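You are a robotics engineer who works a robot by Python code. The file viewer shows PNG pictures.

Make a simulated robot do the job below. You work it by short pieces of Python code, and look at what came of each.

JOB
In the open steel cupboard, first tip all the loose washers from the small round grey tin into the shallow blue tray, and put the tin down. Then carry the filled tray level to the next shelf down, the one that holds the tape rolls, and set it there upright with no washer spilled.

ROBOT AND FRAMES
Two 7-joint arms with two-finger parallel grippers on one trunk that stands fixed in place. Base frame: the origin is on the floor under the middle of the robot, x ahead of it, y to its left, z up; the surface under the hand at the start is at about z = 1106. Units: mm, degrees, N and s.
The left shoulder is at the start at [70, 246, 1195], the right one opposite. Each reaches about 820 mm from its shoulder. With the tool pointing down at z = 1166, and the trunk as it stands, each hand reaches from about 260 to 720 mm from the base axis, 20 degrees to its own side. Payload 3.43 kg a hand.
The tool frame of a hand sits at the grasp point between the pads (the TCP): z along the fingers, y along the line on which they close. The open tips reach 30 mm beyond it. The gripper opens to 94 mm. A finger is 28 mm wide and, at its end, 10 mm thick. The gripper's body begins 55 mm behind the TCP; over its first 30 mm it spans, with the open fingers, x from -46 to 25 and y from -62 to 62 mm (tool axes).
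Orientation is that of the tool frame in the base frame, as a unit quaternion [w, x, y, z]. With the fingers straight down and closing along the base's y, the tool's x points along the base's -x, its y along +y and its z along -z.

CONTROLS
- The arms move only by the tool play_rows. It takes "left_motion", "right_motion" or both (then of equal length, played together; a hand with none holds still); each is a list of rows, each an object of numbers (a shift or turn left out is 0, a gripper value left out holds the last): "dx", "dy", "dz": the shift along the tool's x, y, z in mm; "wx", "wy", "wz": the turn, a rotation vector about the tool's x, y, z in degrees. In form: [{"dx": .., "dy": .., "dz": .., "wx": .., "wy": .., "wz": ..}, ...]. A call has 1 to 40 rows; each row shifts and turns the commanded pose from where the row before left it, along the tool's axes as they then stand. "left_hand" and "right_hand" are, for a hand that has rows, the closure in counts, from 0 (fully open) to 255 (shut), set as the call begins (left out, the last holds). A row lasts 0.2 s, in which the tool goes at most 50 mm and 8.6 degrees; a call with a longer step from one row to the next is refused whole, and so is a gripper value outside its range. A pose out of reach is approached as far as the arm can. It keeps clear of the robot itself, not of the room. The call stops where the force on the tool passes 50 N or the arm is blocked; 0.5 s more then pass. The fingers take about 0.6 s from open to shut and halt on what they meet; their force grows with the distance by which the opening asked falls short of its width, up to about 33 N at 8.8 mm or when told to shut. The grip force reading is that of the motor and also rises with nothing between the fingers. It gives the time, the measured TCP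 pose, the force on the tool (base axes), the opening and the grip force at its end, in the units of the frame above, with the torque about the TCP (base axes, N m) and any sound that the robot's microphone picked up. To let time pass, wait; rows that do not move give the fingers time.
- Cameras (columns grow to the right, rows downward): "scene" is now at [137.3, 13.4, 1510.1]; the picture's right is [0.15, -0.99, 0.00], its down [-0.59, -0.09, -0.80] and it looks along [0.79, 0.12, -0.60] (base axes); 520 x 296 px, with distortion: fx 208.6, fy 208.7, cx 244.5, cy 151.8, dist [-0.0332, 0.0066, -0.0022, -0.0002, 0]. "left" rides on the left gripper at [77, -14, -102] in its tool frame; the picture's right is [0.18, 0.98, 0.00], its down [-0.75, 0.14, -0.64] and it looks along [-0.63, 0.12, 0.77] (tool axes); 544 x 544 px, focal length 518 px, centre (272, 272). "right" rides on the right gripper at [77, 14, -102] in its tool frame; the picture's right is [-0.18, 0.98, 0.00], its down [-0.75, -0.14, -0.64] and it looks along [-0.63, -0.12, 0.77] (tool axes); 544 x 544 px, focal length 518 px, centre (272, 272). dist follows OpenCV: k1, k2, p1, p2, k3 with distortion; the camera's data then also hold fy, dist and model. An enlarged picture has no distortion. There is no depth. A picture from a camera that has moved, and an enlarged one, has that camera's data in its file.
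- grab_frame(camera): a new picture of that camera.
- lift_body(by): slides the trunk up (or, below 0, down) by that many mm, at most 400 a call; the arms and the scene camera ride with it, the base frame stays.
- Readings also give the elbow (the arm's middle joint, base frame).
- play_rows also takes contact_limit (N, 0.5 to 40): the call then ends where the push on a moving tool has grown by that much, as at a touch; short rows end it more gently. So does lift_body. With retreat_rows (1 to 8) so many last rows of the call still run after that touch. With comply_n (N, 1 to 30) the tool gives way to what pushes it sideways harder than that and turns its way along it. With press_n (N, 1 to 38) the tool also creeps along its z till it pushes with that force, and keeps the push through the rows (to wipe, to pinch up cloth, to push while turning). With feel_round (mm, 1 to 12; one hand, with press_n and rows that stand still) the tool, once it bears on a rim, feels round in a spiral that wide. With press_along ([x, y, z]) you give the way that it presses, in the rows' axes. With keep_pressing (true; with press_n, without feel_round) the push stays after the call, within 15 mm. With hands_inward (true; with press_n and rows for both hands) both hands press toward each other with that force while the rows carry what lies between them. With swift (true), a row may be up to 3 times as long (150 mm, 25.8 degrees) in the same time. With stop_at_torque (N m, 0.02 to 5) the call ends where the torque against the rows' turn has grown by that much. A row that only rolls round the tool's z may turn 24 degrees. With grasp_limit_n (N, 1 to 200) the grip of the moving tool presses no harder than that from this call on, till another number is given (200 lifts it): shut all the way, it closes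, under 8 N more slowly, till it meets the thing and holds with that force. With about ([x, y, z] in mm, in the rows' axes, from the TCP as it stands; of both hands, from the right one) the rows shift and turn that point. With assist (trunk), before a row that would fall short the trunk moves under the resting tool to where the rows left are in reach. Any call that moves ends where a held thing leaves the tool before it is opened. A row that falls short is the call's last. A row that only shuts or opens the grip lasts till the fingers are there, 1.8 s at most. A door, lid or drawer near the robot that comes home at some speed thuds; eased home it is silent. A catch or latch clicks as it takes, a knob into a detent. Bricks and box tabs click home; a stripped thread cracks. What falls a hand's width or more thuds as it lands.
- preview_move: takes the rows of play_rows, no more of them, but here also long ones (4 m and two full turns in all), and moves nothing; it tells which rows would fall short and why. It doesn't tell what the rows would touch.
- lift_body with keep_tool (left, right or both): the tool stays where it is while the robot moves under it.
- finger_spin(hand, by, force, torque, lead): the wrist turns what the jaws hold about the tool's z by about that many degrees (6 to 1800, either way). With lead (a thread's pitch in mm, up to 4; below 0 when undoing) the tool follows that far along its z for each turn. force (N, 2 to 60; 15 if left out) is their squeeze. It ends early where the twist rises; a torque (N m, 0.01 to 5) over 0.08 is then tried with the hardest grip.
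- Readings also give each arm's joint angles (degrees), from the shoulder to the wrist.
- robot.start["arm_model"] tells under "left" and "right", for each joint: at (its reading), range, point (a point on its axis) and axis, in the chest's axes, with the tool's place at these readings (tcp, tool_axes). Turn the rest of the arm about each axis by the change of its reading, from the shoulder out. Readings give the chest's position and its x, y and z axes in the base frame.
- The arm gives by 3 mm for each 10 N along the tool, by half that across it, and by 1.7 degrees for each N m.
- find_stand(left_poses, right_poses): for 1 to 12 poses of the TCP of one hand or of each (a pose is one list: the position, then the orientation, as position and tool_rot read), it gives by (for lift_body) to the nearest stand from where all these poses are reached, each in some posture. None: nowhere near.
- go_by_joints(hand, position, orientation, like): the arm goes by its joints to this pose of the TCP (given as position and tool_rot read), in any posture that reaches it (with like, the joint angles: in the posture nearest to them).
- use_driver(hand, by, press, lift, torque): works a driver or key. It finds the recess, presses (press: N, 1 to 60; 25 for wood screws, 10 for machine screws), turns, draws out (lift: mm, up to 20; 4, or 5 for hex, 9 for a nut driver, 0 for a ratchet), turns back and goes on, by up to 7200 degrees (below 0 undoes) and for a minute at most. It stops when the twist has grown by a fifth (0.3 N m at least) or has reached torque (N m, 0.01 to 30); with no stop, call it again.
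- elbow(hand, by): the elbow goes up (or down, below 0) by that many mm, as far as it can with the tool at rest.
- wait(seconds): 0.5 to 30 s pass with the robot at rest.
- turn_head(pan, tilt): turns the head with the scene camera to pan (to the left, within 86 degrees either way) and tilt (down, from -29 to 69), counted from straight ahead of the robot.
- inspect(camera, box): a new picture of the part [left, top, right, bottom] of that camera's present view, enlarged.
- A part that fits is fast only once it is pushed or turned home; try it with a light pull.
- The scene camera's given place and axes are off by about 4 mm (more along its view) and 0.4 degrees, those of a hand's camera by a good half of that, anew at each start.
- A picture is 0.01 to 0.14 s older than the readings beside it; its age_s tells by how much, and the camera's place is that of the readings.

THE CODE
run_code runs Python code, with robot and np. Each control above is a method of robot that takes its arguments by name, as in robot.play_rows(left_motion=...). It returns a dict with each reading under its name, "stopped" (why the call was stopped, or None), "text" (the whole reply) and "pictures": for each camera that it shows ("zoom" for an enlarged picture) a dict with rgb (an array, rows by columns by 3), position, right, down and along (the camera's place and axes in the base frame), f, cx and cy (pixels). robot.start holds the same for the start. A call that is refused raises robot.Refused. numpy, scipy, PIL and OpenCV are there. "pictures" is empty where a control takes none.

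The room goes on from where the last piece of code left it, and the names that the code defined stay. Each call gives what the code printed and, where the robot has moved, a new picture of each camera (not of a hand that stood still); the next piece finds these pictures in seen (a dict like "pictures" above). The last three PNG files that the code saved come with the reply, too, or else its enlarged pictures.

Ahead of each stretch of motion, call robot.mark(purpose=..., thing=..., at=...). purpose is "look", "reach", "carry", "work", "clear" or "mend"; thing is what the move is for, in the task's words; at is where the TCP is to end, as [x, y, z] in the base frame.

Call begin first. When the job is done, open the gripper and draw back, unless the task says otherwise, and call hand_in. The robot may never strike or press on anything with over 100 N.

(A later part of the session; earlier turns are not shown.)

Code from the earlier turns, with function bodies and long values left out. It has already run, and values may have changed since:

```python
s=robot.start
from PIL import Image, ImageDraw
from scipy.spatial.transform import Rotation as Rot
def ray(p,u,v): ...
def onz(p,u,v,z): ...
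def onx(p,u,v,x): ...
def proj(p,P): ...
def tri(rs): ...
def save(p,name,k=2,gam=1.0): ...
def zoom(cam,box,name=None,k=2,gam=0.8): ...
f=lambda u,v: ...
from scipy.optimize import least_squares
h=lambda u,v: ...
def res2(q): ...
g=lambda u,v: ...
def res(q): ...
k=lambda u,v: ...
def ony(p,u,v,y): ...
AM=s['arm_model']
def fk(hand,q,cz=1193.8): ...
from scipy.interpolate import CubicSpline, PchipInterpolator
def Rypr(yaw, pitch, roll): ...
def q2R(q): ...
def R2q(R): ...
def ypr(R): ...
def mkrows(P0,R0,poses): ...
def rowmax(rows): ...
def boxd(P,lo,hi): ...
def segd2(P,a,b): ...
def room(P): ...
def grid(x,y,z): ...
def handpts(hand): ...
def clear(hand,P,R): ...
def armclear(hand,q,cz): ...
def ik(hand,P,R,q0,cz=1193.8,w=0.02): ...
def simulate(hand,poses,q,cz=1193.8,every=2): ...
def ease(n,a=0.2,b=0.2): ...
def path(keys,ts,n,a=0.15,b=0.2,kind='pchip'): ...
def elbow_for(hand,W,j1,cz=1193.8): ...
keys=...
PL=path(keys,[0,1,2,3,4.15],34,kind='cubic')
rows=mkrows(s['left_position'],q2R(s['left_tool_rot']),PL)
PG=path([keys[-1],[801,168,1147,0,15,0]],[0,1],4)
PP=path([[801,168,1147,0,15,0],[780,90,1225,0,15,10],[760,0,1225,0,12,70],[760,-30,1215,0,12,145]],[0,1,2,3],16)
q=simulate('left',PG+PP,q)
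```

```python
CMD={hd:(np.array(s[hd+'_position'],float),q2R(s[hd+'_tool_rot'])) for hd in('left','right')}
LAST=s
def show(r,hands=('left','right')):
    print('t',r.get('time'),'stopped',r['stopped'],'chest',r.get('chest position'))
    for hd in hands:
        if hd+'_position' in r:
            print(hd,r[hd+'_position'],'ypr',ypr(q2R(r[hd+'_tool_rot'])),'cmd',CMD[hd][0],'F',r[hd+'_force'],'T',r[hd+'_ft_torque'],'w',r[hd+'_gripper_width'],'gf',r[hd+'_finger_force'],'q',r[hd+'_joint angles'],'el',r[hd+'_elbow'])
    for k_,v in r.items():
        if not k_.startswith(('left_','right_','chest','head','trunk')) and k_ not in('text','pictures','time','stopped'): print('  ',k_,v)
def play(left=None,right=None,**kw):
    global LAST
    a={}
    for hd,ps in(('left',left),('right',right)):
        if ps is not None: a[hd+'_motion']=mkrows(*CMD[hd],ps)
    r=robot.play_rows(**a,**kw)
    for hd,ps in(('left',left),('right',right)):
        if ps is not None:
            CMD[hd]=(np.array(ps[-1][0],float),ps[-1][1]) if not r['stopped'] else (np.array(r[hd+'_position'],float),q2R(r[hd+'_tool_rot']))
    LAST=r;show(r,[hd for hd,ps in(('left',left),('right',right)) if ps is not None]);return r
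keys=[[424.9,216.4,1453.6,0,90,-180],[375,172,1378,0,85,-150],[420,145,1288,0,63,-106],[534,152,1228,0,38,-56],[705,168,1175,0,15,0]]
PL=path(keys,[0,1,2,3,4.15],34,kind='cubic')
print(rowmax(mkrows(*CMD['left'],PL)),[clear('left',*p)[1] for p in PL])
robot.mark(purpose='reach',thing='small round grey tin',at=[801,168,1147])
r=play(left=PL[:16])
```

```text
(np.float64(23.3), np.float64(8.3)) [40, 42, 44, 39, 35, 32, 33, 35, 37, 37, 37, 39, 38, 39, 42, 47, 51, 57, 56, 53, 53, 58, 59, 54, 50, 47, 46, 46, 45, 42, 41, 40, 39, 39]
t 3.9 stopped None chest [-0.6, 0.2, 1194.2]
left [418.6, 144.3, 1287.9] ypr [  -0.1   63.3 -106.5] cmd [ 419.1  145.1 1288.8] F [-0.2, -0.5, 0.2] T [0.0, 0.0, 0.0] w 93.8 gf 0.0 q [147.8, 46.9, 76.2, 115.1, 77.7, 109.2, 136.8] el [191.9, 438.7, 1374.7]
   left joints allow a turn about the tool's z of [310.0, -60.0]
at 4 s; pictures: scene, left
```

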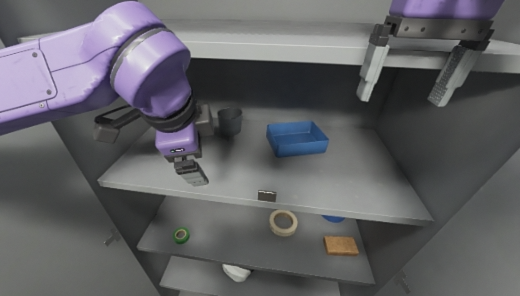

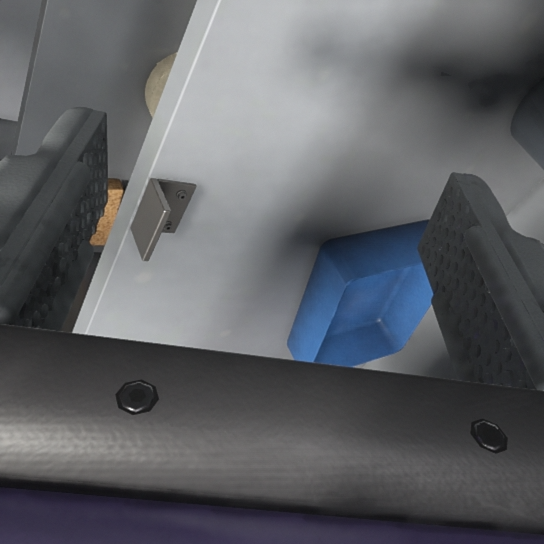

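```python
S1=seen['scene'];L1=seen['left']
Zw=zoom('scene',[0,0,300,200])
im=save(Zw,'a.png',2.2,0.7);d=ImageDraw.Draw(im)
P,R,pts,axs=fk('left',LAST['left_joint angles'])
for i,uv in enumerate(proj(Zw,np.vstack([pts,P,P+R@[77,-14,-102]]))):
    u,v=uv*2.2;d.ellipse([u-4,v-4,u+4,v+4],fill='red');d.text((u+6,v),str(i),fill='yellow')
for sg in(60,-60):
    u,v=proj(Zw,pts[5]+sg*axs[5])[0]*2.2;d.ellipse([u-4,v-4,u+4,v+4],fill='lime');d.text((u+6,v),str(sg),fill='yellow')
im.save('a.png');print(pts,axs.round(2),Zw['f'],(pts-Zw['position'])@Zw['along'])
```

```text
[[  70.6  177.1 1193.9]
 [  70.6  246.3 1193.9]
 [ 102.2  309.7 1244.1]
 [ 193.2  438.1 1375.3]
 [ 249.9  351.9 1416.4]
 [ 334.1  144.8 1458. ]
 [ 358.9  144.7 1408.9]] [[ 0.  -1.   0. ]
 [-0.8  0.   0.5]
 [-0.4 -0.7 -0.6]
 [ 0.7  0.2 -0.7]
 [-0.4  0.9 -0.2]
 [ 0.2  0.8  0.6]
 [-0.5  0.   0.9]] 297.3 [155.6 164.  166.8 176.2 186.1 202.8 251.8]
at 4 s; pictures: a.png
```

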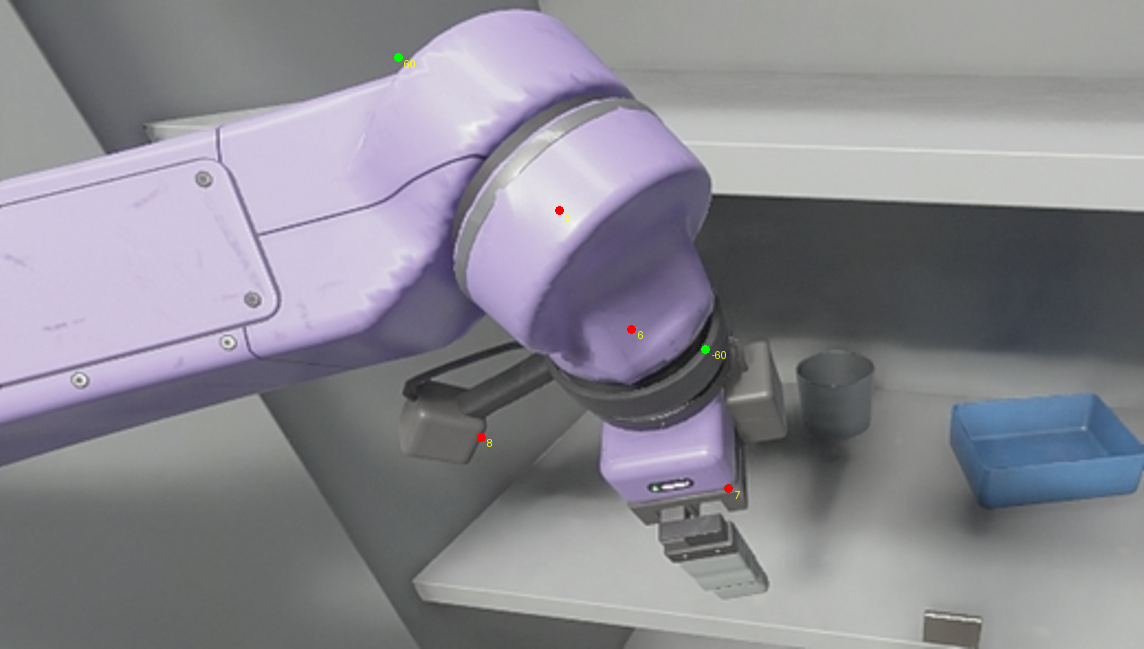

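```python
def handpts(hand):
    sy=-16 if hand=='left' else 16
    A=np.vstack([grid([-14,14],[-58,58],[-30,0,30]),grid([-46,-10,25],[-62,-30,0,30,62],[-55,-85]),grid([-50,0,28],[-60,0,60],[-110,-120])])
    Bq=np.array([[88,sy,-116],[0,0,-150],[0,0,-190]],float)
    return np.vstack([A,Bq]),np.r_[np.zeros(len(A)),30,42,62]
r=play(left=PL[16:])
```

```text
t 7.8 stopped None chest [-0.5, -0.0, 1194.2]
left [704.0, 167.2, 1175.8] ypr [ 0.1 15.  -0.2] cmd [ 705.  168. 1175.] F [-0.9, -0.9, -0.1] T [-0.01, 0.08, 0.02] w 93.8 gf 0.1 q [126.1, 33.0, 48.7, 97.2, 16.0, 53.4, 90.4] el [284.9, 386.5, 1328.9]
   left joints allow a turn about the tool's z of [160.0, -150.0]
at 8 s; pictures: scene, left
```

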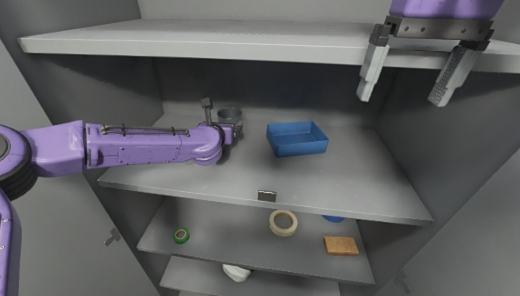

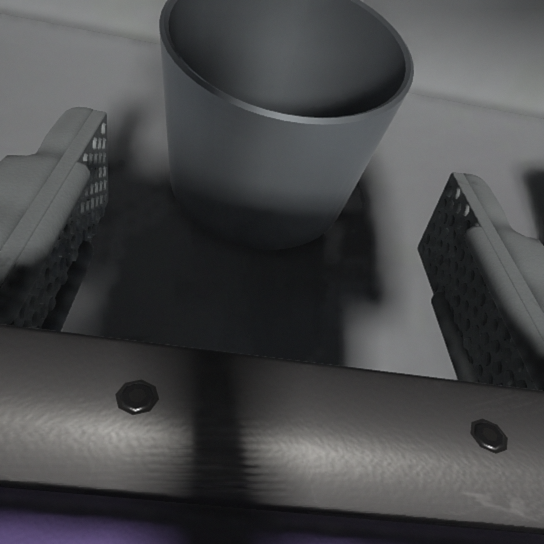

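```python
L2=seen['left'];S2=seen['scene']
save(L2,'a.png',2,0.5)
Z2=zoom('left',[140,0,440,300],'b.png',2,0.5)
print({k_:v for k_,v in L2.items() if k_!='rgb'})
P=np.array(LAST['left_position']);R=q2R(LAST['left_tool_rot'])
for t in [(14,47,30),(-14,47,30),(14,-47,30),(-14,-47,30),(10,47,30),(10,-47,30)]: print(t,proj(L2,P+R@np.array(t))*2)
```

```text
{'position': array([ 626.9,  182.3, 1275.4]), 'right': array([ 0.1, -1. ,  0.2]), 'down': array([-0.8, -0.1, -0.6]), 'along': array([ 0.6, -0.1, -0.8]), 'f': 518.4, 'cx': 272.0, 'cy': 272.0, 'age_s': 0.048}
(14, 47, 30) [[894.9 347.3]]
(-14, 47, 30) [[824.6 501.7]]
(14, -47, 30) [[216.  229.2]]
(-14, -47, 30) [[219.  408.4]]
(10, 47, 30) [[883.8 371.6]]
(10, -47, 30) [[216.5 257.7]]
at 8 s; pictures: a.png, b.png
```

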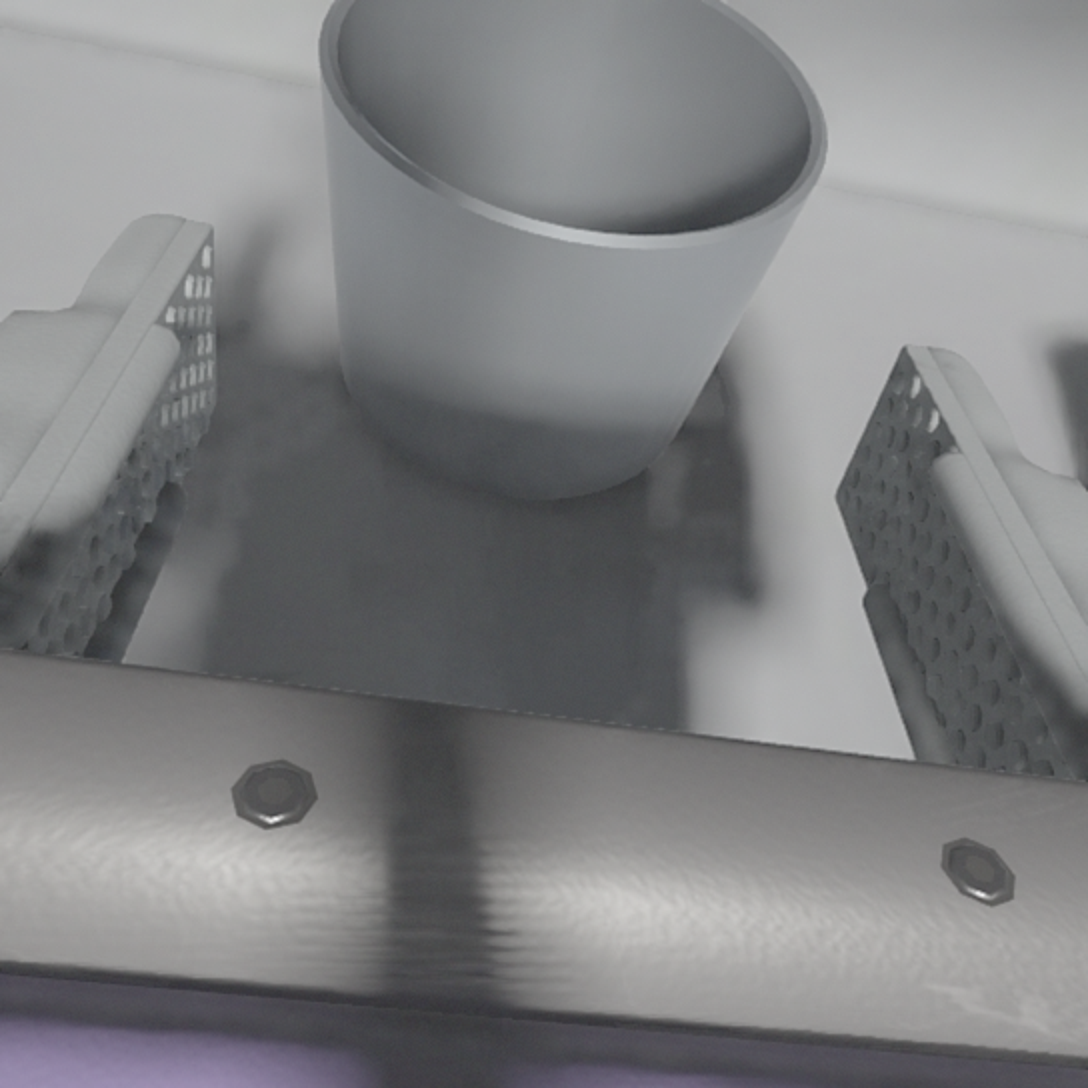

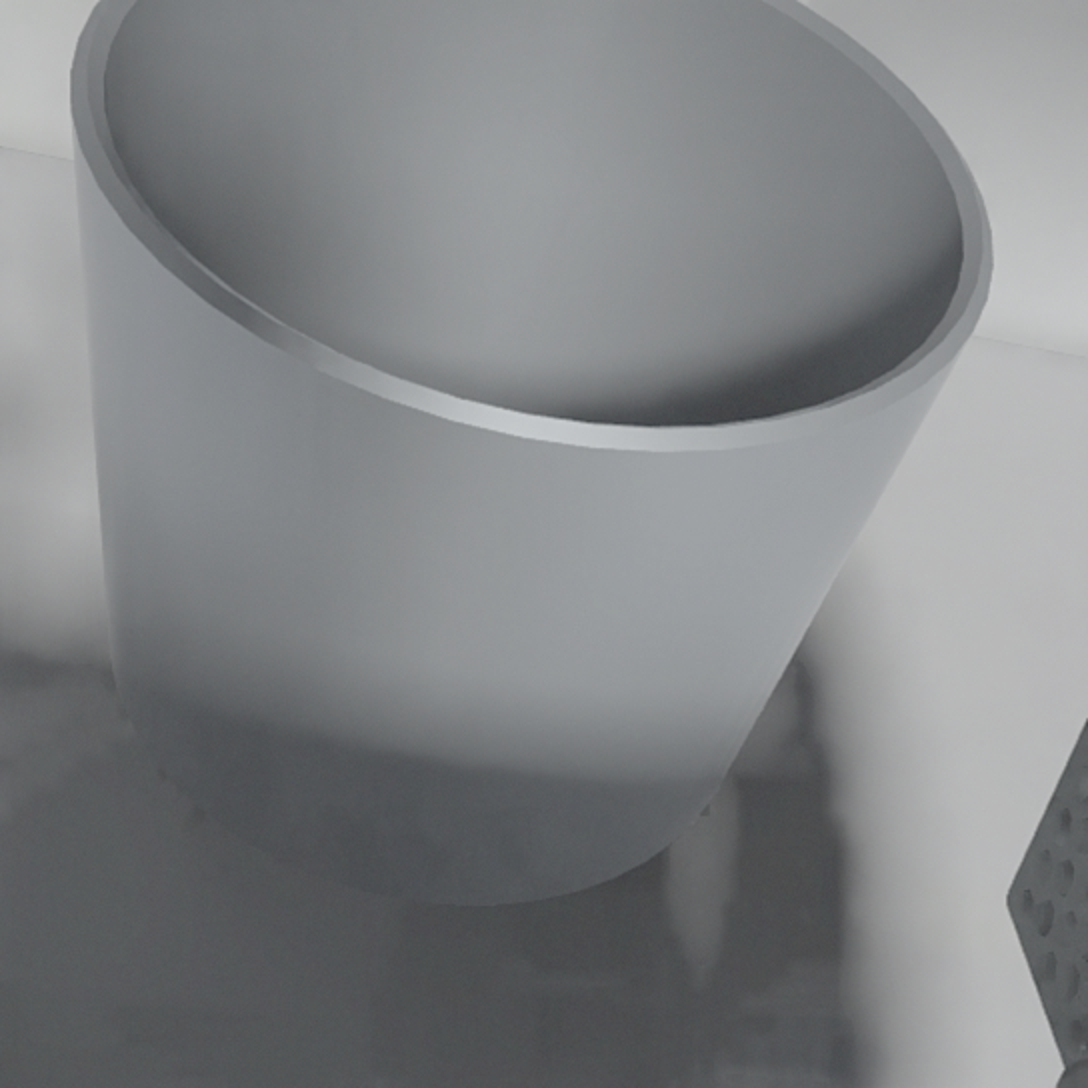

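```python
top2=[(93,0),(71,70),(75,150),(120,228),(200,296),(318,369),(420,411),(540,441),(660,451),(780,442),(880,414),(950,364),(993,265),(975,180),(900,82),(805,0)]
bot2=[(118,700),(162,774),(200,815),(360,888),(480,906),(580,891),(660,854),(712,800)]
def res(q,z0):
    x,y,r,rb,H=q
    e=[np.hypot(*(onz(Z2,*h(*uv),z0+H)[:2]-[x,y]))-r for uv in top2]
    e+=[np.hypot(*(onz(Z2,*h(*uv),z0)[:2]-[x,y]))-rb for uv in bot2]
    return e
for z0 in(1103,1106,1109):
    o=least_squares(res,[800,168,45,40,70],args=(z0,));print(z0,o.x,o.fun)
print(onz(L2,*h(0,22),1106),onz(L2,*h(1087,237),1106))
```

```text
1103 [802.4 166.   46.2  41.4  71.3] [-0.1 -0.4  0.3  0.4 -0.2 -0.1  0.   0.1 -0.1 -0.   0.3  0.1 -0.2 -0.3
 -0.7  0.9 -0.2 -0.   0.4 -0.4  0.   0.   0.2 -0. ]
1106 [799.4 166.3  45.4  40.7  70.1] [-0.1 -0.4  0.3  0.4 -0.2 -0.1  0.   0.1 -0.1 -0.   0.3  0.1 -0.2 -0.3
 -0.7  0.9 -0.2 -0.   0.4 -0.4  0.   0.   0.2 -0. ]
1109 [796.3 166.6  44.6  40.   68.8] [-0.  -0.4  0.3  0.4 -0.2 -0.1  0.   0.1 -0.1 -0.   0.3  0.1 -0.1 -0.3
 -0.7  0.9 -0.2 -0.   0.4 -0.4  0.   0.   0.1 -0. ]
[ 889.8  310.8 1106. ] [ 889.3   -0.7 1106. ]
at 8 s; pictures: none, as the robot has not moved
```

```python
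PG=path([[705,168,1175,0,15,0],[750,167.2,1152,0,15,0.2],[800.5,167.1,1144.5,0,15,0.2]],[0,1,2],10,a=.25,b=.5)
r=play(left=PG)
```

```text
t 10.3 stopped None chest [-0.6, -0.0, 1194.2]
left [799.7, 167.0, 1144.8] ypr [ 0.2 15.1  0.4] cmd [ 800.5  167.1 1144.5] F [0.0, -1.0, -0.1] T [0.02, 0.01, 0.01] w 93.8 gf 0.1 q [111.6, 21.0, 51.8, 67.3, 22.4, 38.7, 88.9] el [336.3, 329.2, 1277.9]
   left joints allow a turn about the tool's z of [180.0, -150.0]
at 10 s; pictures: scene, left
```

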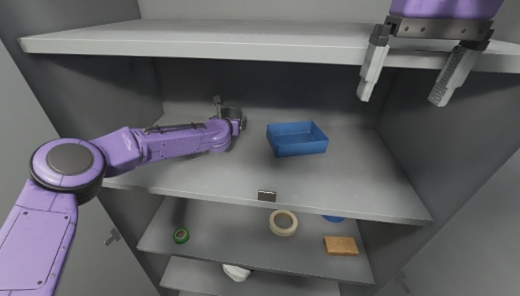

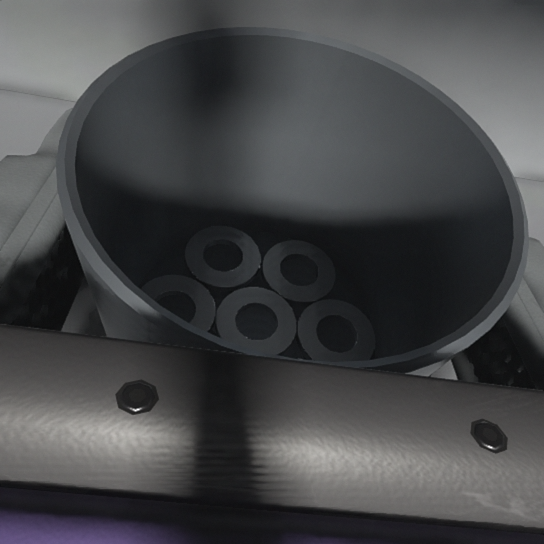

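```python
L3=seen['left']
pts=[onz(L3,*uv,1176)[:2] for uv in [(56,165),(85,92),(160,41),(250,27),(350,42),(450,97),(512,175),(528,235),(505,305),(440,358),(95,262),(160,325)]]
o=least_squares(lambda q:[np.hypot(*(p-q[:2]))-q[2] for p in pts],[800,168,40]);print(o.x,o.fun)
Z3=zoom('left',[110,150,410,450],'a.png',1.5,0.5)
```

```text
[798.5 166.2  45.5] [ 0.4 -0.1 -0.3 -0.3  0.6  0.1 -0.3  0.1 -0.2  0.1 -0.2  0.2]
at 10 s; pictures: a.png
```

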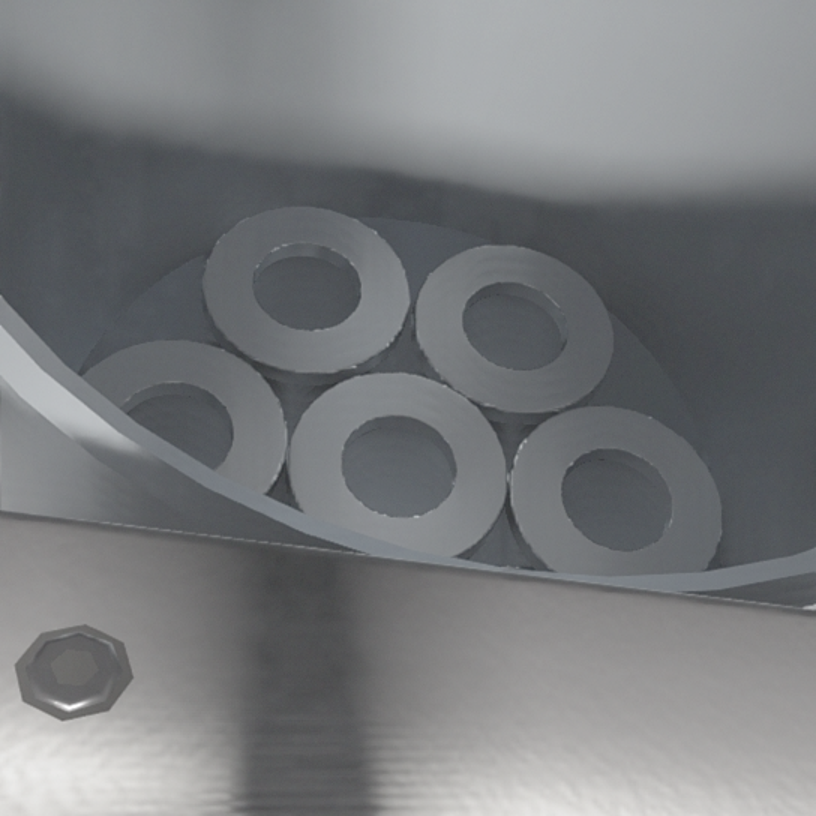

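```python
r=play(left=[CMD['left']],left_hand=255,grasp_limit_n=25)
TG=(np.array(r['left_position']),q2R(r['left_tool_rot']));CG=CMD['left']
TC=np.array([744.6,-66.]);ta=np.radians(18.7);tex=np.array([np.cos(ta),np.sin(ta)]);tey=np.array([-tex[1],tex[0]])
def trayd(W):
    Q=np.c_[(W[:,:2]-TC)@tex,(W[:,:2]-TC)@tey,W[:,2]-1106]
    return np.min([boxd(Q,[-65,-86,0],[-61,86,48]),boxd(Q,[61,-86,0],[65,86,48]),boxd(Q,[-65,82,0],[65,86,48]),boxd(Q,[-65,-86,0],[65,-82,48]),Q[:,2]-3],axis=0)
an=np.linspace(0,2*np.pi,72,endpoint=False)
ring=lambda hh:np.c_[799+(40.6+4.8*hh/70)*np.cos(an),TG[0][1]+(40.6+4.8*hh/70)*np.sin(an),np.full(72,1106+hh)]
RIM=(ring(70)-TG[0])@TG[1];TIN=(np.vstack([ring(hh) for hh in range(0,71,10)])-TG[0])@TG[1];AX=TG[1].T@[0,0,1]
HP=np.vstack([grid([-14,0,14],[-55,55],range(10,31,5)),grid([-16,0,16],[-62,62],range(-55,11,5)),grid(range(-46,27,9),range(-62,63,31),range(-120,-54,5))])
def pclear(P,R):
    return [round(float(x)) for x in(trayd(P+TIN@R.T).min(),trayd(P+HP@R.T).min(),trayd(P+np.array([[88,-16,-116.]])@R.T).min()-30)]
for yaw,p2 in[(0,15),(10,15),(10,8),(0,20)]:
  print(yaw,p2)
  for ph in(0,30,60,80,95,110,125,140,155):
    R=Rypr(yaw,p2,ph);a=R@AX;W=RIM@R.T;lip=W[W[:,2].argmin()] if ph>0 else W[W[:,1].argmin()]
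    for z in range(1130,1300):
        P=np.array([757,-48,z])-lip
        if min(pclear(P,R))>=10:break
    print(ph,'tilt',np.degrees(np.arccos(a[2])).round(),'dir',np.degrees(np.arctan2(a[1],a[0])).round(),'lipz',z-1106,P.round(),pclear(P,R))
```

```text
t 11.3 stopped None chest [-0.3, -0.0, 1194.2]
left [799.9, 166.9, 1145.2] ypr [ 0.4 15.1  0.4] cmd [ 800.5  167.1 1144.5] F [0.2, 0.2, -0.1] T [0.02, 0.03, 0.04] w 89.7 gf 22.7 q [111.7, 21.0, 51.8, 67.4, 22.6, 38.7, 88.8] el [336.3, 329.2, 1277.9]
   left joints allow a turn about the tool's z of [180.0, -150.0]
0 15
0 tilt 0.0 dir 107.0 lipz 128 [ 758.   -3. 1203.] [10, 20, 134]
30 tilt 29.0 dir -94.0 lipz 112 [ 761.    6. 1213.] [10, 10, 140]
60 tilt 57.0 dir -99.0 lipz 96 [ 764.    2. 1224.] [17, 10, 126]
80 tilt 76.0 dir -102.0 lipz 78 [ 765.   -8. 1221.] [19, 10, 99]
95 tilt 90.0 dir -106.0 lipz 71 [ 767.  -19. 1222.] [28, 10, 81]
110 tilt 104.0 dir -110.0 lipz 59 [ 765.  -31. 1216.] [27, 10, 59]
125 tilt 118.0 dir -116.0 lipz 47 [ 762.  -43. 1207.] [22, 10, 41]
140 tilt 130.0 dir -125.0 lipz 42 [ 755.  -53. 1202.] [25, 10, 37]
155 tilt 141.0 dir -139.0 lipz 35 [ 746.  -58. 1193.] [27, 10, 14]
10 15
0 tilt 0.0 dir 117.0 lipz 128 [ 758.   -3. 1203.] [10, 21, 134]
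30 tilt 29.0 dir -84.0 lipz 114 [ 752.    6. 1215.] [14, 10, 142]
60 tilt 57.0 dir -89.0 lipz 96 [ 756.    2. 1224.] [17, 10, 126]
80 tilt 76.0 dir -92.0 lipz 72 [ 758.   -7. 1215.] [13, 10, 92]
95 tilt 90.0 dir -96.0 lipz 56 [ 762.  -18. 1207.] [14, 10, 65]
110 tilt 104.0 dir -100.0 lipz 52 [ 762.  -30. 1209.] [22, 10, 49]
125 tilt 118.0 dir -106.0 lipz 49 [ 761.  -42. 1209.] [23, 10, 36]
140 tilt 130.0 dir -115.0 lipz 44 [ 756.  -53. 1204.] [24, 10, 31]
155 tilt 141.0 dir -129.0 lipz 38 [ 748.  -60. 1196.] [28, 10, 17]
10 8
0 tilt 7.0 dir -173.0 lipz 131 [ 762.   -2. 1207.] [10, 18, 127]
30 tilt 30.0 dir -97.0 lipz 120 [ 764.    6. 1222.] [18, 10, 137]
60 tilt 59.0 dir -93.0 lipz 102 [ 761.    2. 1231.] [24, 10, 121]
80 tilt 78.0 dir -94.0 lipz 79 [ 761.   -9. 1223.] [22, 10, 88]
95 tilt 92.0 dir -96.0 lipz 66 [ 760.  -19. 1218.] [26, 10, 64]
110 tilt 107.0 dir -98.0 lipz 62 [ 759.  -31. 1220.] [31, 10, 48]
125 tilt 120.0 dir -103.0 lipz 58 [ 758.  -44. 1218.] [29, 10, 34]
140 tilt 134.0 dir -110.0 lipz 54 [ 753.  -56. 1214.] [30, 10, 29]
155 tilt 146.0 dir -123.0 lipz 49 [ 748.  -66. 1206.] [31, 11, 10]
0 20
0 tilt 5.0 dir 4.0 lipz 132 [ 755.   -3. 1207.] [10, 29, 146]
30 tilt 29.0 dir -85.0 lipz 110 [ 753.    6. 1211.] [10, 12, 146]
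60 tilt 57.0 dir -95.0 lipz 89 [ 762.    2. 1216.] [10, 11, 126]
80 tilt 75.0 dir -101.0 lipz 70 [ 764.   -7. 1212.] [10, 14, 98]
95 tilt 89.0 dir -106.0 lipz 67 [ 767.  -18. 1218.] [23, 10, 84]
110 tilt 102.0 dir -111.0 lipz 58 [ 765.  -29. 1215.] [25, 10, 65]
125 tilt 115.0 dir -119.0 lipz 46 [ 763.  -41. 1206.] [20, 10, 46]
140 tilt 127.0 dir -128.0 lipz 34 [ 756.  -51. 1194.] [18, 10, 38]
155 tilt 137.0 dir -143.0 lipz 29 [ 748.  -55. 1188.] [22, 10, 20]
at 11 s; pictures: scene, left
```

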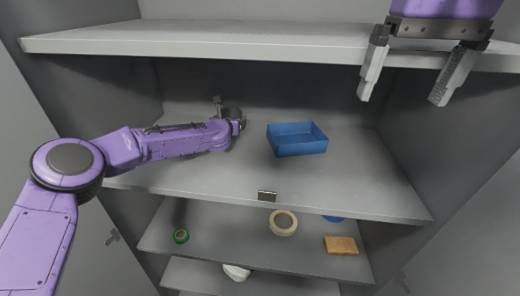

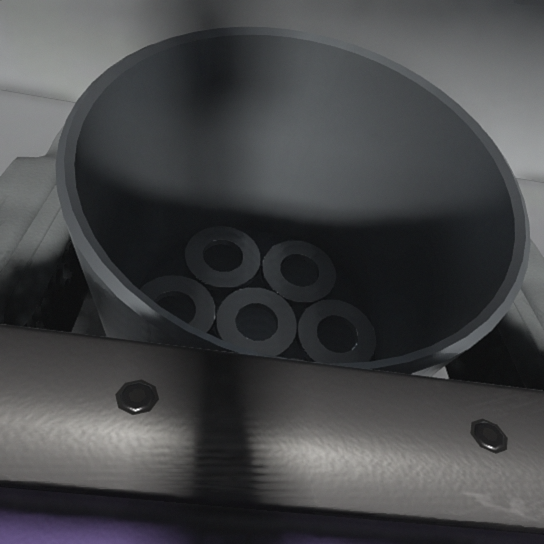

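```python
kc=[[800.5,167.1,1144.5,0,15,0.2],[798,161,1180,0.5,15,1],[785,112,1220,3,15,20],[768,48,1230,7,15,46],[758,0,1225,9,15,68]]
PC=path(kc,[0,.7,1.7,2.7,3.5],17,a=.2,b=.25)
kp=[kc[-1],[759,-5,1219,9,15,80],[762,-16,1212,9,15,95],[762,-28,1211,9,15,110],[761,-40,1210,9,15,125],[755,-52,1205,9,15,143]]
PP=path(kp,[k_[5]-68 for k_ in kp],32,a=.08,b=.1)
print(rowmax(mkrows(*CMD['left'],PC+PP)))
print([min(pclear(*p)) for p in PC],[min(pclear(*p)) for p in PP])
t=robot.preview_move(left_motion=mkrows(*CMD['left'],PC+PP[1::2]))['text'];print(t)
if t.startswith('every row'):
    robot.mark(purpose='carry',thing='small round grey tin',at=kc[-1][:3])
    r=play(left=PC)
```

```text
(np.float64(19.4), np.float64(7.0))
[-2, 5, 15, 28, 39, 49, 47, 38, 30, 25, 23, 20, 17, 15, 15, 14, 14] [14, 14, 15, 14, 14, 13, 13, 12, 11, 11, 11, 10, 10, 10, 10, 11, 11, 11, 11, 11, 11, 11, 11, 11, 12, 12, 12, 12, 12, 12, 12, 13]
every row is in reach
t 13.8 stopped stopped in row 9 (left hand): the held thing left the tool; the commanded pose is now the measured one chest [0.2, 0.8, 1195.9]
left [783.1, 100.9, 1222.9] ypr [ 4.  15.  25.1] cmd [ 783.1  100.9 1222.9] F [0.1, -0.3, 0.4] T [0.0, 0.0, -0.03] w 57.2 gf 0.1 q [123.9, 7.7, 44.0, 65.2, 42.6, 45.0, 59.0] el [326.1, 265.3, 1339.1]
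   left joints allow a turn about the tool's z of [170.0, -180.0]
   stopped in row 9 (left hand) the held thing left the tool; the commanded pose is now the measured one
at 14 s; pictures: scene, left
```

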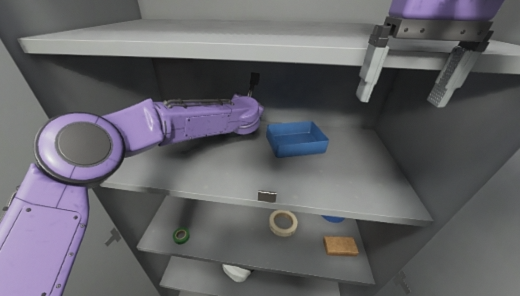

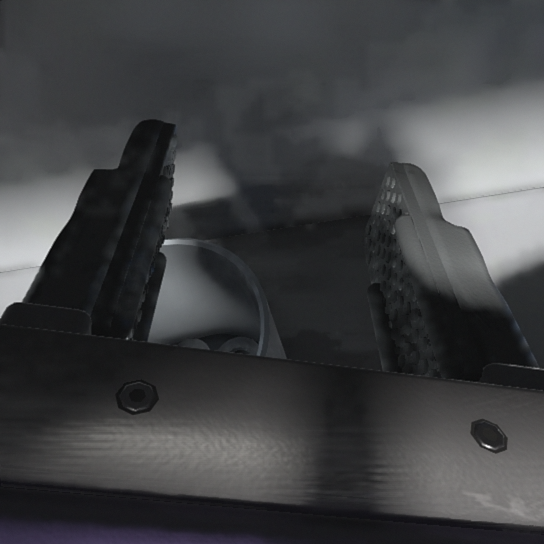

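```python
print(r['text'])
L4=robot.grab_frame(camera='left')['pictures']['left'];save(L4,'a.png',2,0.5)
Z4=zoom('left',[130,210,330,410],'b.png',1.5,0.5)
Zs=zoom('scene',[170,80,340,176],'c.png',2,0.6)
```

```text
time: 13.8
left_position: [783.1, 100.9, 1222.9]
left_tool_rot: [-0.153, 0.78, -0.145, 0.589]
left_force: [0.1, -0.3, 0.4]
left_ft_torque: [0.0, 0.0, -0.03]
left_gripper_width: 57.2
left_finger_force: 0.1
left_joint angles: [123.9, 7.7, 44.0, 65.2, 42.6, 45.0, 59.0]
left_elbow: [326.1, 265.3, 1339.1]
right_position: [459.8, -169.1, 1415.8]
right_tool_rot: [0.0, 0.0, 1.0, 0.0]
right_force: [-0.2, 0.4, -1.0]
right_ft_torque: [0.02, 0.01, 0.01]
right_gripper_width: 93.9
right_finger_force: 0.1
right_joint angles: [165.8, 6.1, 25.0, 59.9, 113.7, 140.4, 144.9]
right_elbow: [164.3, -264.4, 1467.9]
left joints allow a turn about the tool's z of: [170.0, -180.0]
trunk travel left (down, up): [-775.0, 65.0]
chest position: [0.2, 0.8, 1195.9]
chest axes: [[1.0, 0.0, -0.0002], [0.0, 1.0, -0.0003], [0.0002, 0.0003, 1.0]]
head pan, tilt: [8.7, 36.7]
stopped in row 9 (left hand): the held thing left the tool; the commanded pose is now the measured one
at 15 s; pictures: a.png, b.png, c.png
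```

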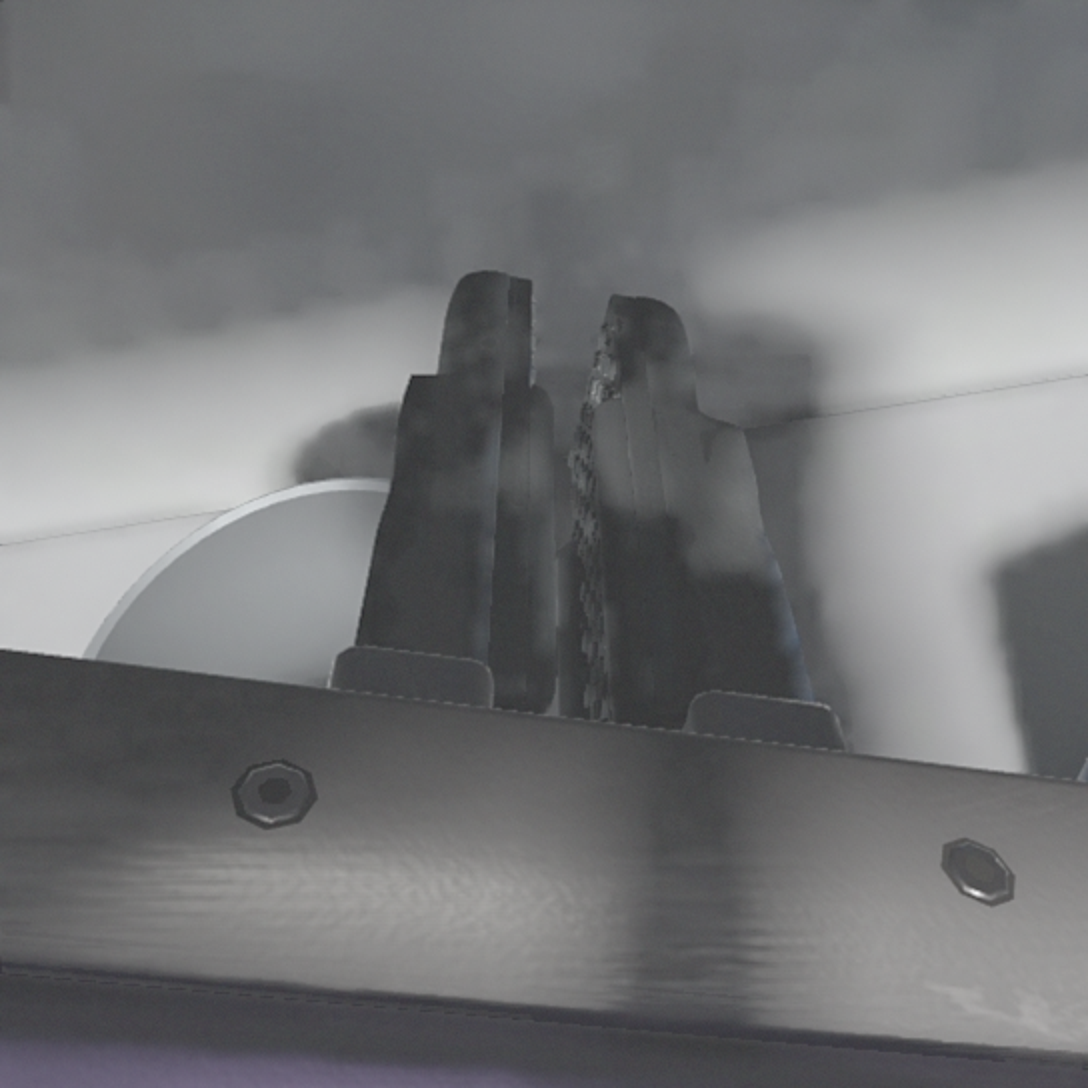

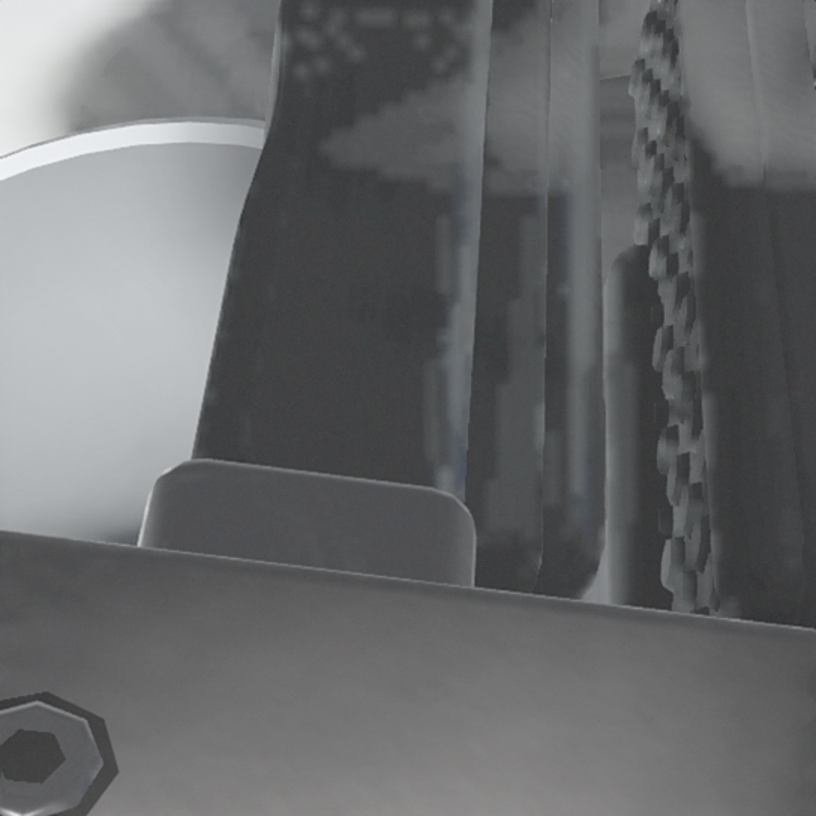

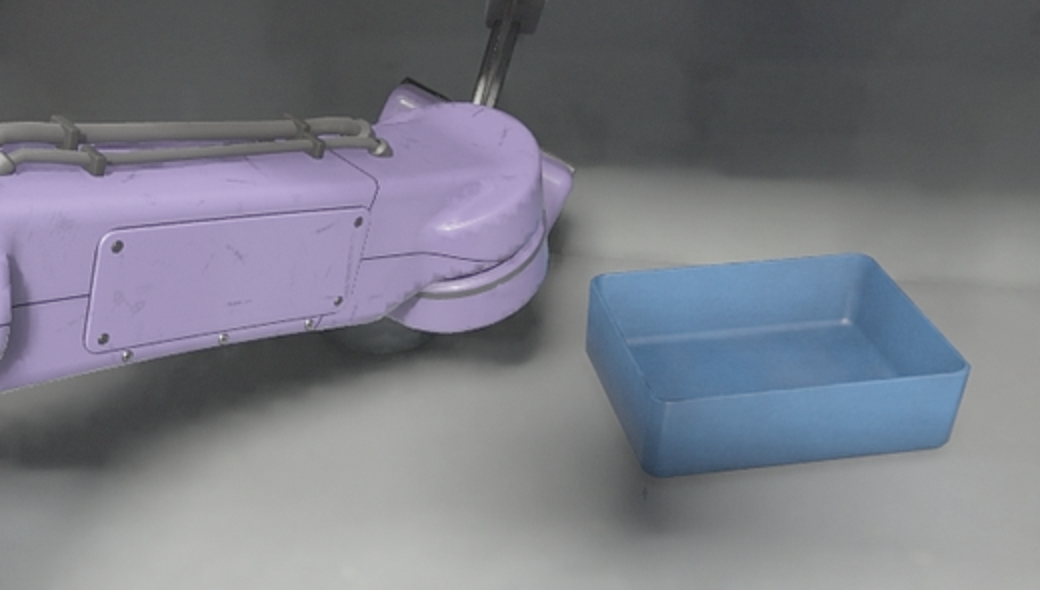

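```python
L5=seen['left'];save(L5,'a.png',2,0.5)
pts=[onz(L4,*h(*uv),1176)[:2] for uv in [(83,657),(120,598),(170,550),(230,510),(300,484),(350,477),(390,479)]]+[onz(L5,*uv,1176)[:2] for uv in [(215,243),(245,264),(264,295),(270,325)]]
o=least_squares(lambda q:[np.hypot(*(p-q[:2]))-q[2] for p in pts],[800,168,40]);print(o.x,o.fun)
print(onz(Zs,*h(378,353),1106))
```

```text
[787.7 157.7  44.9] [-0.1  0.3 -0.1 -0.  -0.1 -0.   0.   0.4 -0.3 -0.2  0.2]
[ 752.5  153.7 1106. ]
at 15 s; pictures: a.png
```

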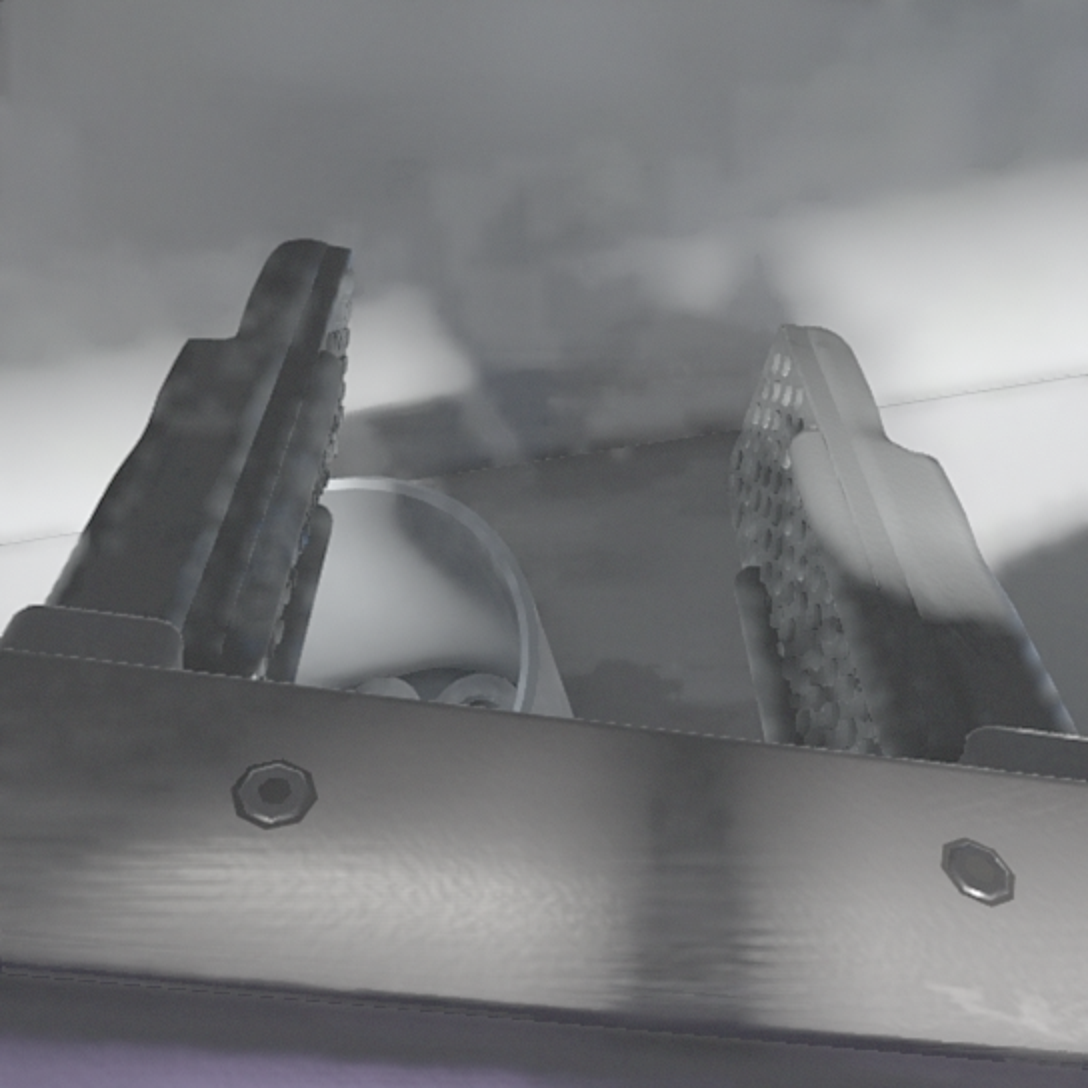

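```python
k0=[*CMD['left'][0],*ypr(CMD['left'][1])]
PM=path([k0,[745,138,1215,1.5,15,10],[720,158.5,1178,0,15,0]],[0,1,2],11,a=.3,b=.4,kind='cubic')
def tind(P,R,c=(788,158)):
    W=P+HP@R.T;d=np.c_[np.hypot(W[:,0]-c[0],W[:,1]-c[1])-45.5,W[:,2]-1176];return round(float((np.linalg.norm(np.maximum(d,0),axis=1)+np.minimum(d.max(1),0)).min()))
print([tind(*p) for p in PM],[pclear(*p)[1] for p in PM])
robot.mark(purpose='mend',thing='small round grey tin',at=[788,158,1145])
r=play(left=PM,left_hand=0)
L6=robot.grab_frame(camera='left')['pictures']['left'];save(L6,'a.png',2,0.5)
```

```text
[42, 44, 43, 36, 29, 19, 13, 17, 19, 22, 21] [33, 36, 42, 51, 59, 63, 56, 49, 43, 40, 39]
t 18.1 stopped None chest [0.4, -1.0, 1195.4]
left [720.5, 157.6, 1178.0] ypr [ 0.3 15.1  0.1] cmd [ 720.   158.5 1178. ] F [0.8, -0.3, 0.1] T [0.0, -0.01, 0.02] w 93.9 gf 0.0 q [125.6, 28.7, 47.8, 92.3, 18.8, 51.2, 91.3] el [296.9, 367.9, 1334.5]
   left joints allow a turn about the tool's z of [150.0, -150.0]
at 18 s; pictures: scene, left, a.png
```

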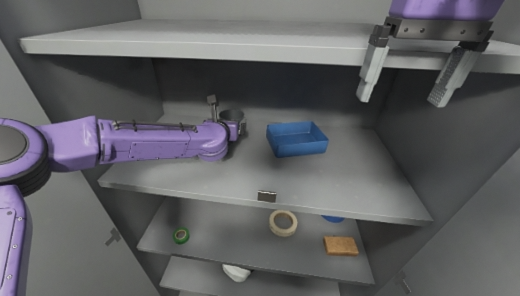

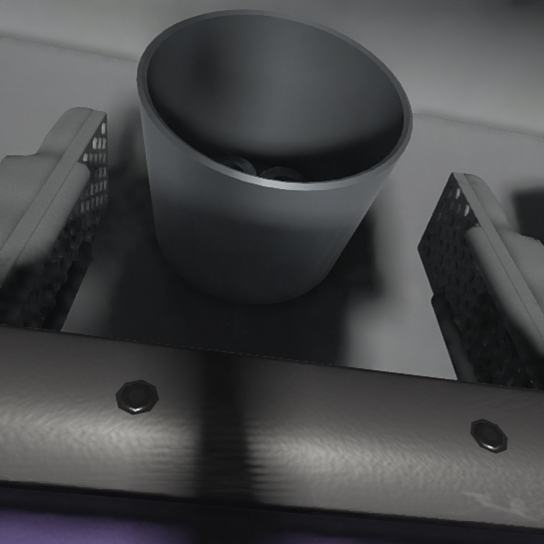

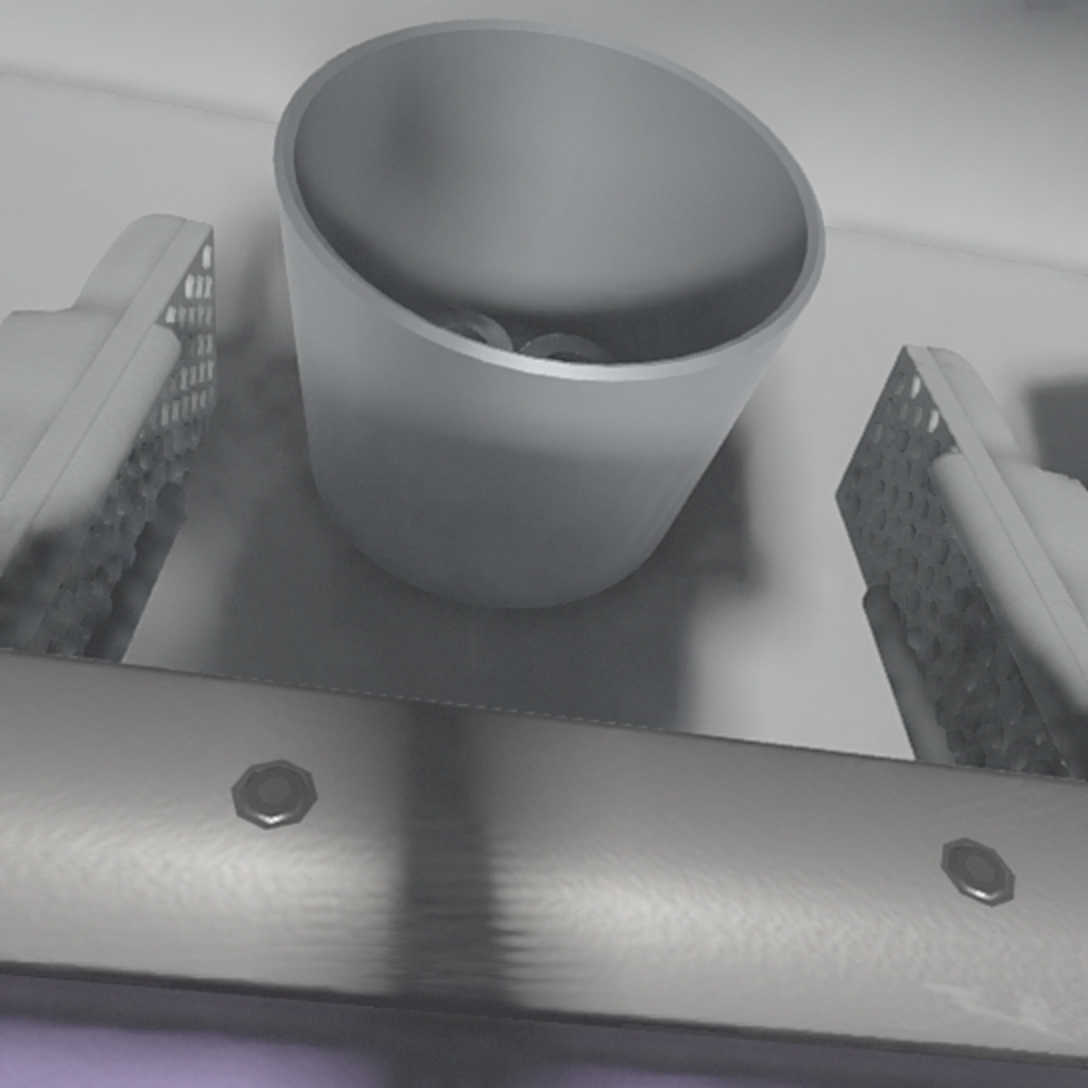

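```python
pts=[onz(L6,*h(*uv),1176)[:2] for uv in [(274,155),(300,88),(380,36),(480,19),(600,37),(720,90),(800,170),(825,240),(795,320),(720,366),(610,381),(480,358),(370,298),(300,230)]]
o=least_squares(lambda q:[np.hypot(*(p-q[:2]))-q[2] for p in pts],[800,168,40]);print(o.x,o.fun)
cx_,cy_=o.x[:2]
assert abs(cx_-789)<5 and abs(cy_-158)<4
PG=path([[720,158.5,1178,0,15,0],[748,cy_+.7,1153,0,15,0],[cx_+1,cy_+.6,1143.5,0,15,0]],[0,1,2],9,a=.25,b=.5)
r=play(left=PG)
L7=robot.grab_frame(camera='left')['pictures']['left'];save(L7,'a.png',1.5,0.5)
if not r['stopped'] and np.linalg.norm(r['left_force'])<3:
    r=play(left=[CMD['left']]*4,left_hand=255,grasp_limit_n=200)
    L8=robot.grab_frame(camera='left')['pictures']['left'];save(L8,'b.png',1.5,0.5)
```

```text
[790.2 157.7  45.3] [ 0.3  0.1  0.1  0.4 -0.3 -0.1 -0.4  0.   0.2  0.3  0.2  0.1 -0.8 -0.2]
t 20.2 stopped None chest [0.4, -0.8, 1195.4]
left [789.8, 157.3, 1144.1] ypr [ 0.3 15.   0.1] cmd [ 791.2  158.3 1143.5] F [0.1, 0.3, 0.4] T [0.0, -0.01, 0.04] w 93.9 gf 0.1 q [113.4, 20.5, 50.1, 70.5, 21.2, 40.9, 91.6] el [333.5, 325.4, 1286.6]
   left joints allow a turn about the tool's z of [170.0, -150.0]
t 21.4 stopped None chest [0.3, -0.8, 1195.4]
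left [790.1, 157.4, 1144.2] ypr [ 0.1 15.1 -0.1] cmd [ 791.2  158.3 1143.5] F [-0.5, 0.5, 0.9] T [-0.03, -0.01, -0.01] w 88.6 gf 32.4 q [113.2, 20.6, 50.2, 70.3, 21.2, 40.5, 91.6] el [337.3, 325.3, 1288.5]
   left joints allow a turn about the tool's z of [170.0, -150.0]
at 21 s; pictures: scene, left, a.png, b.png
```

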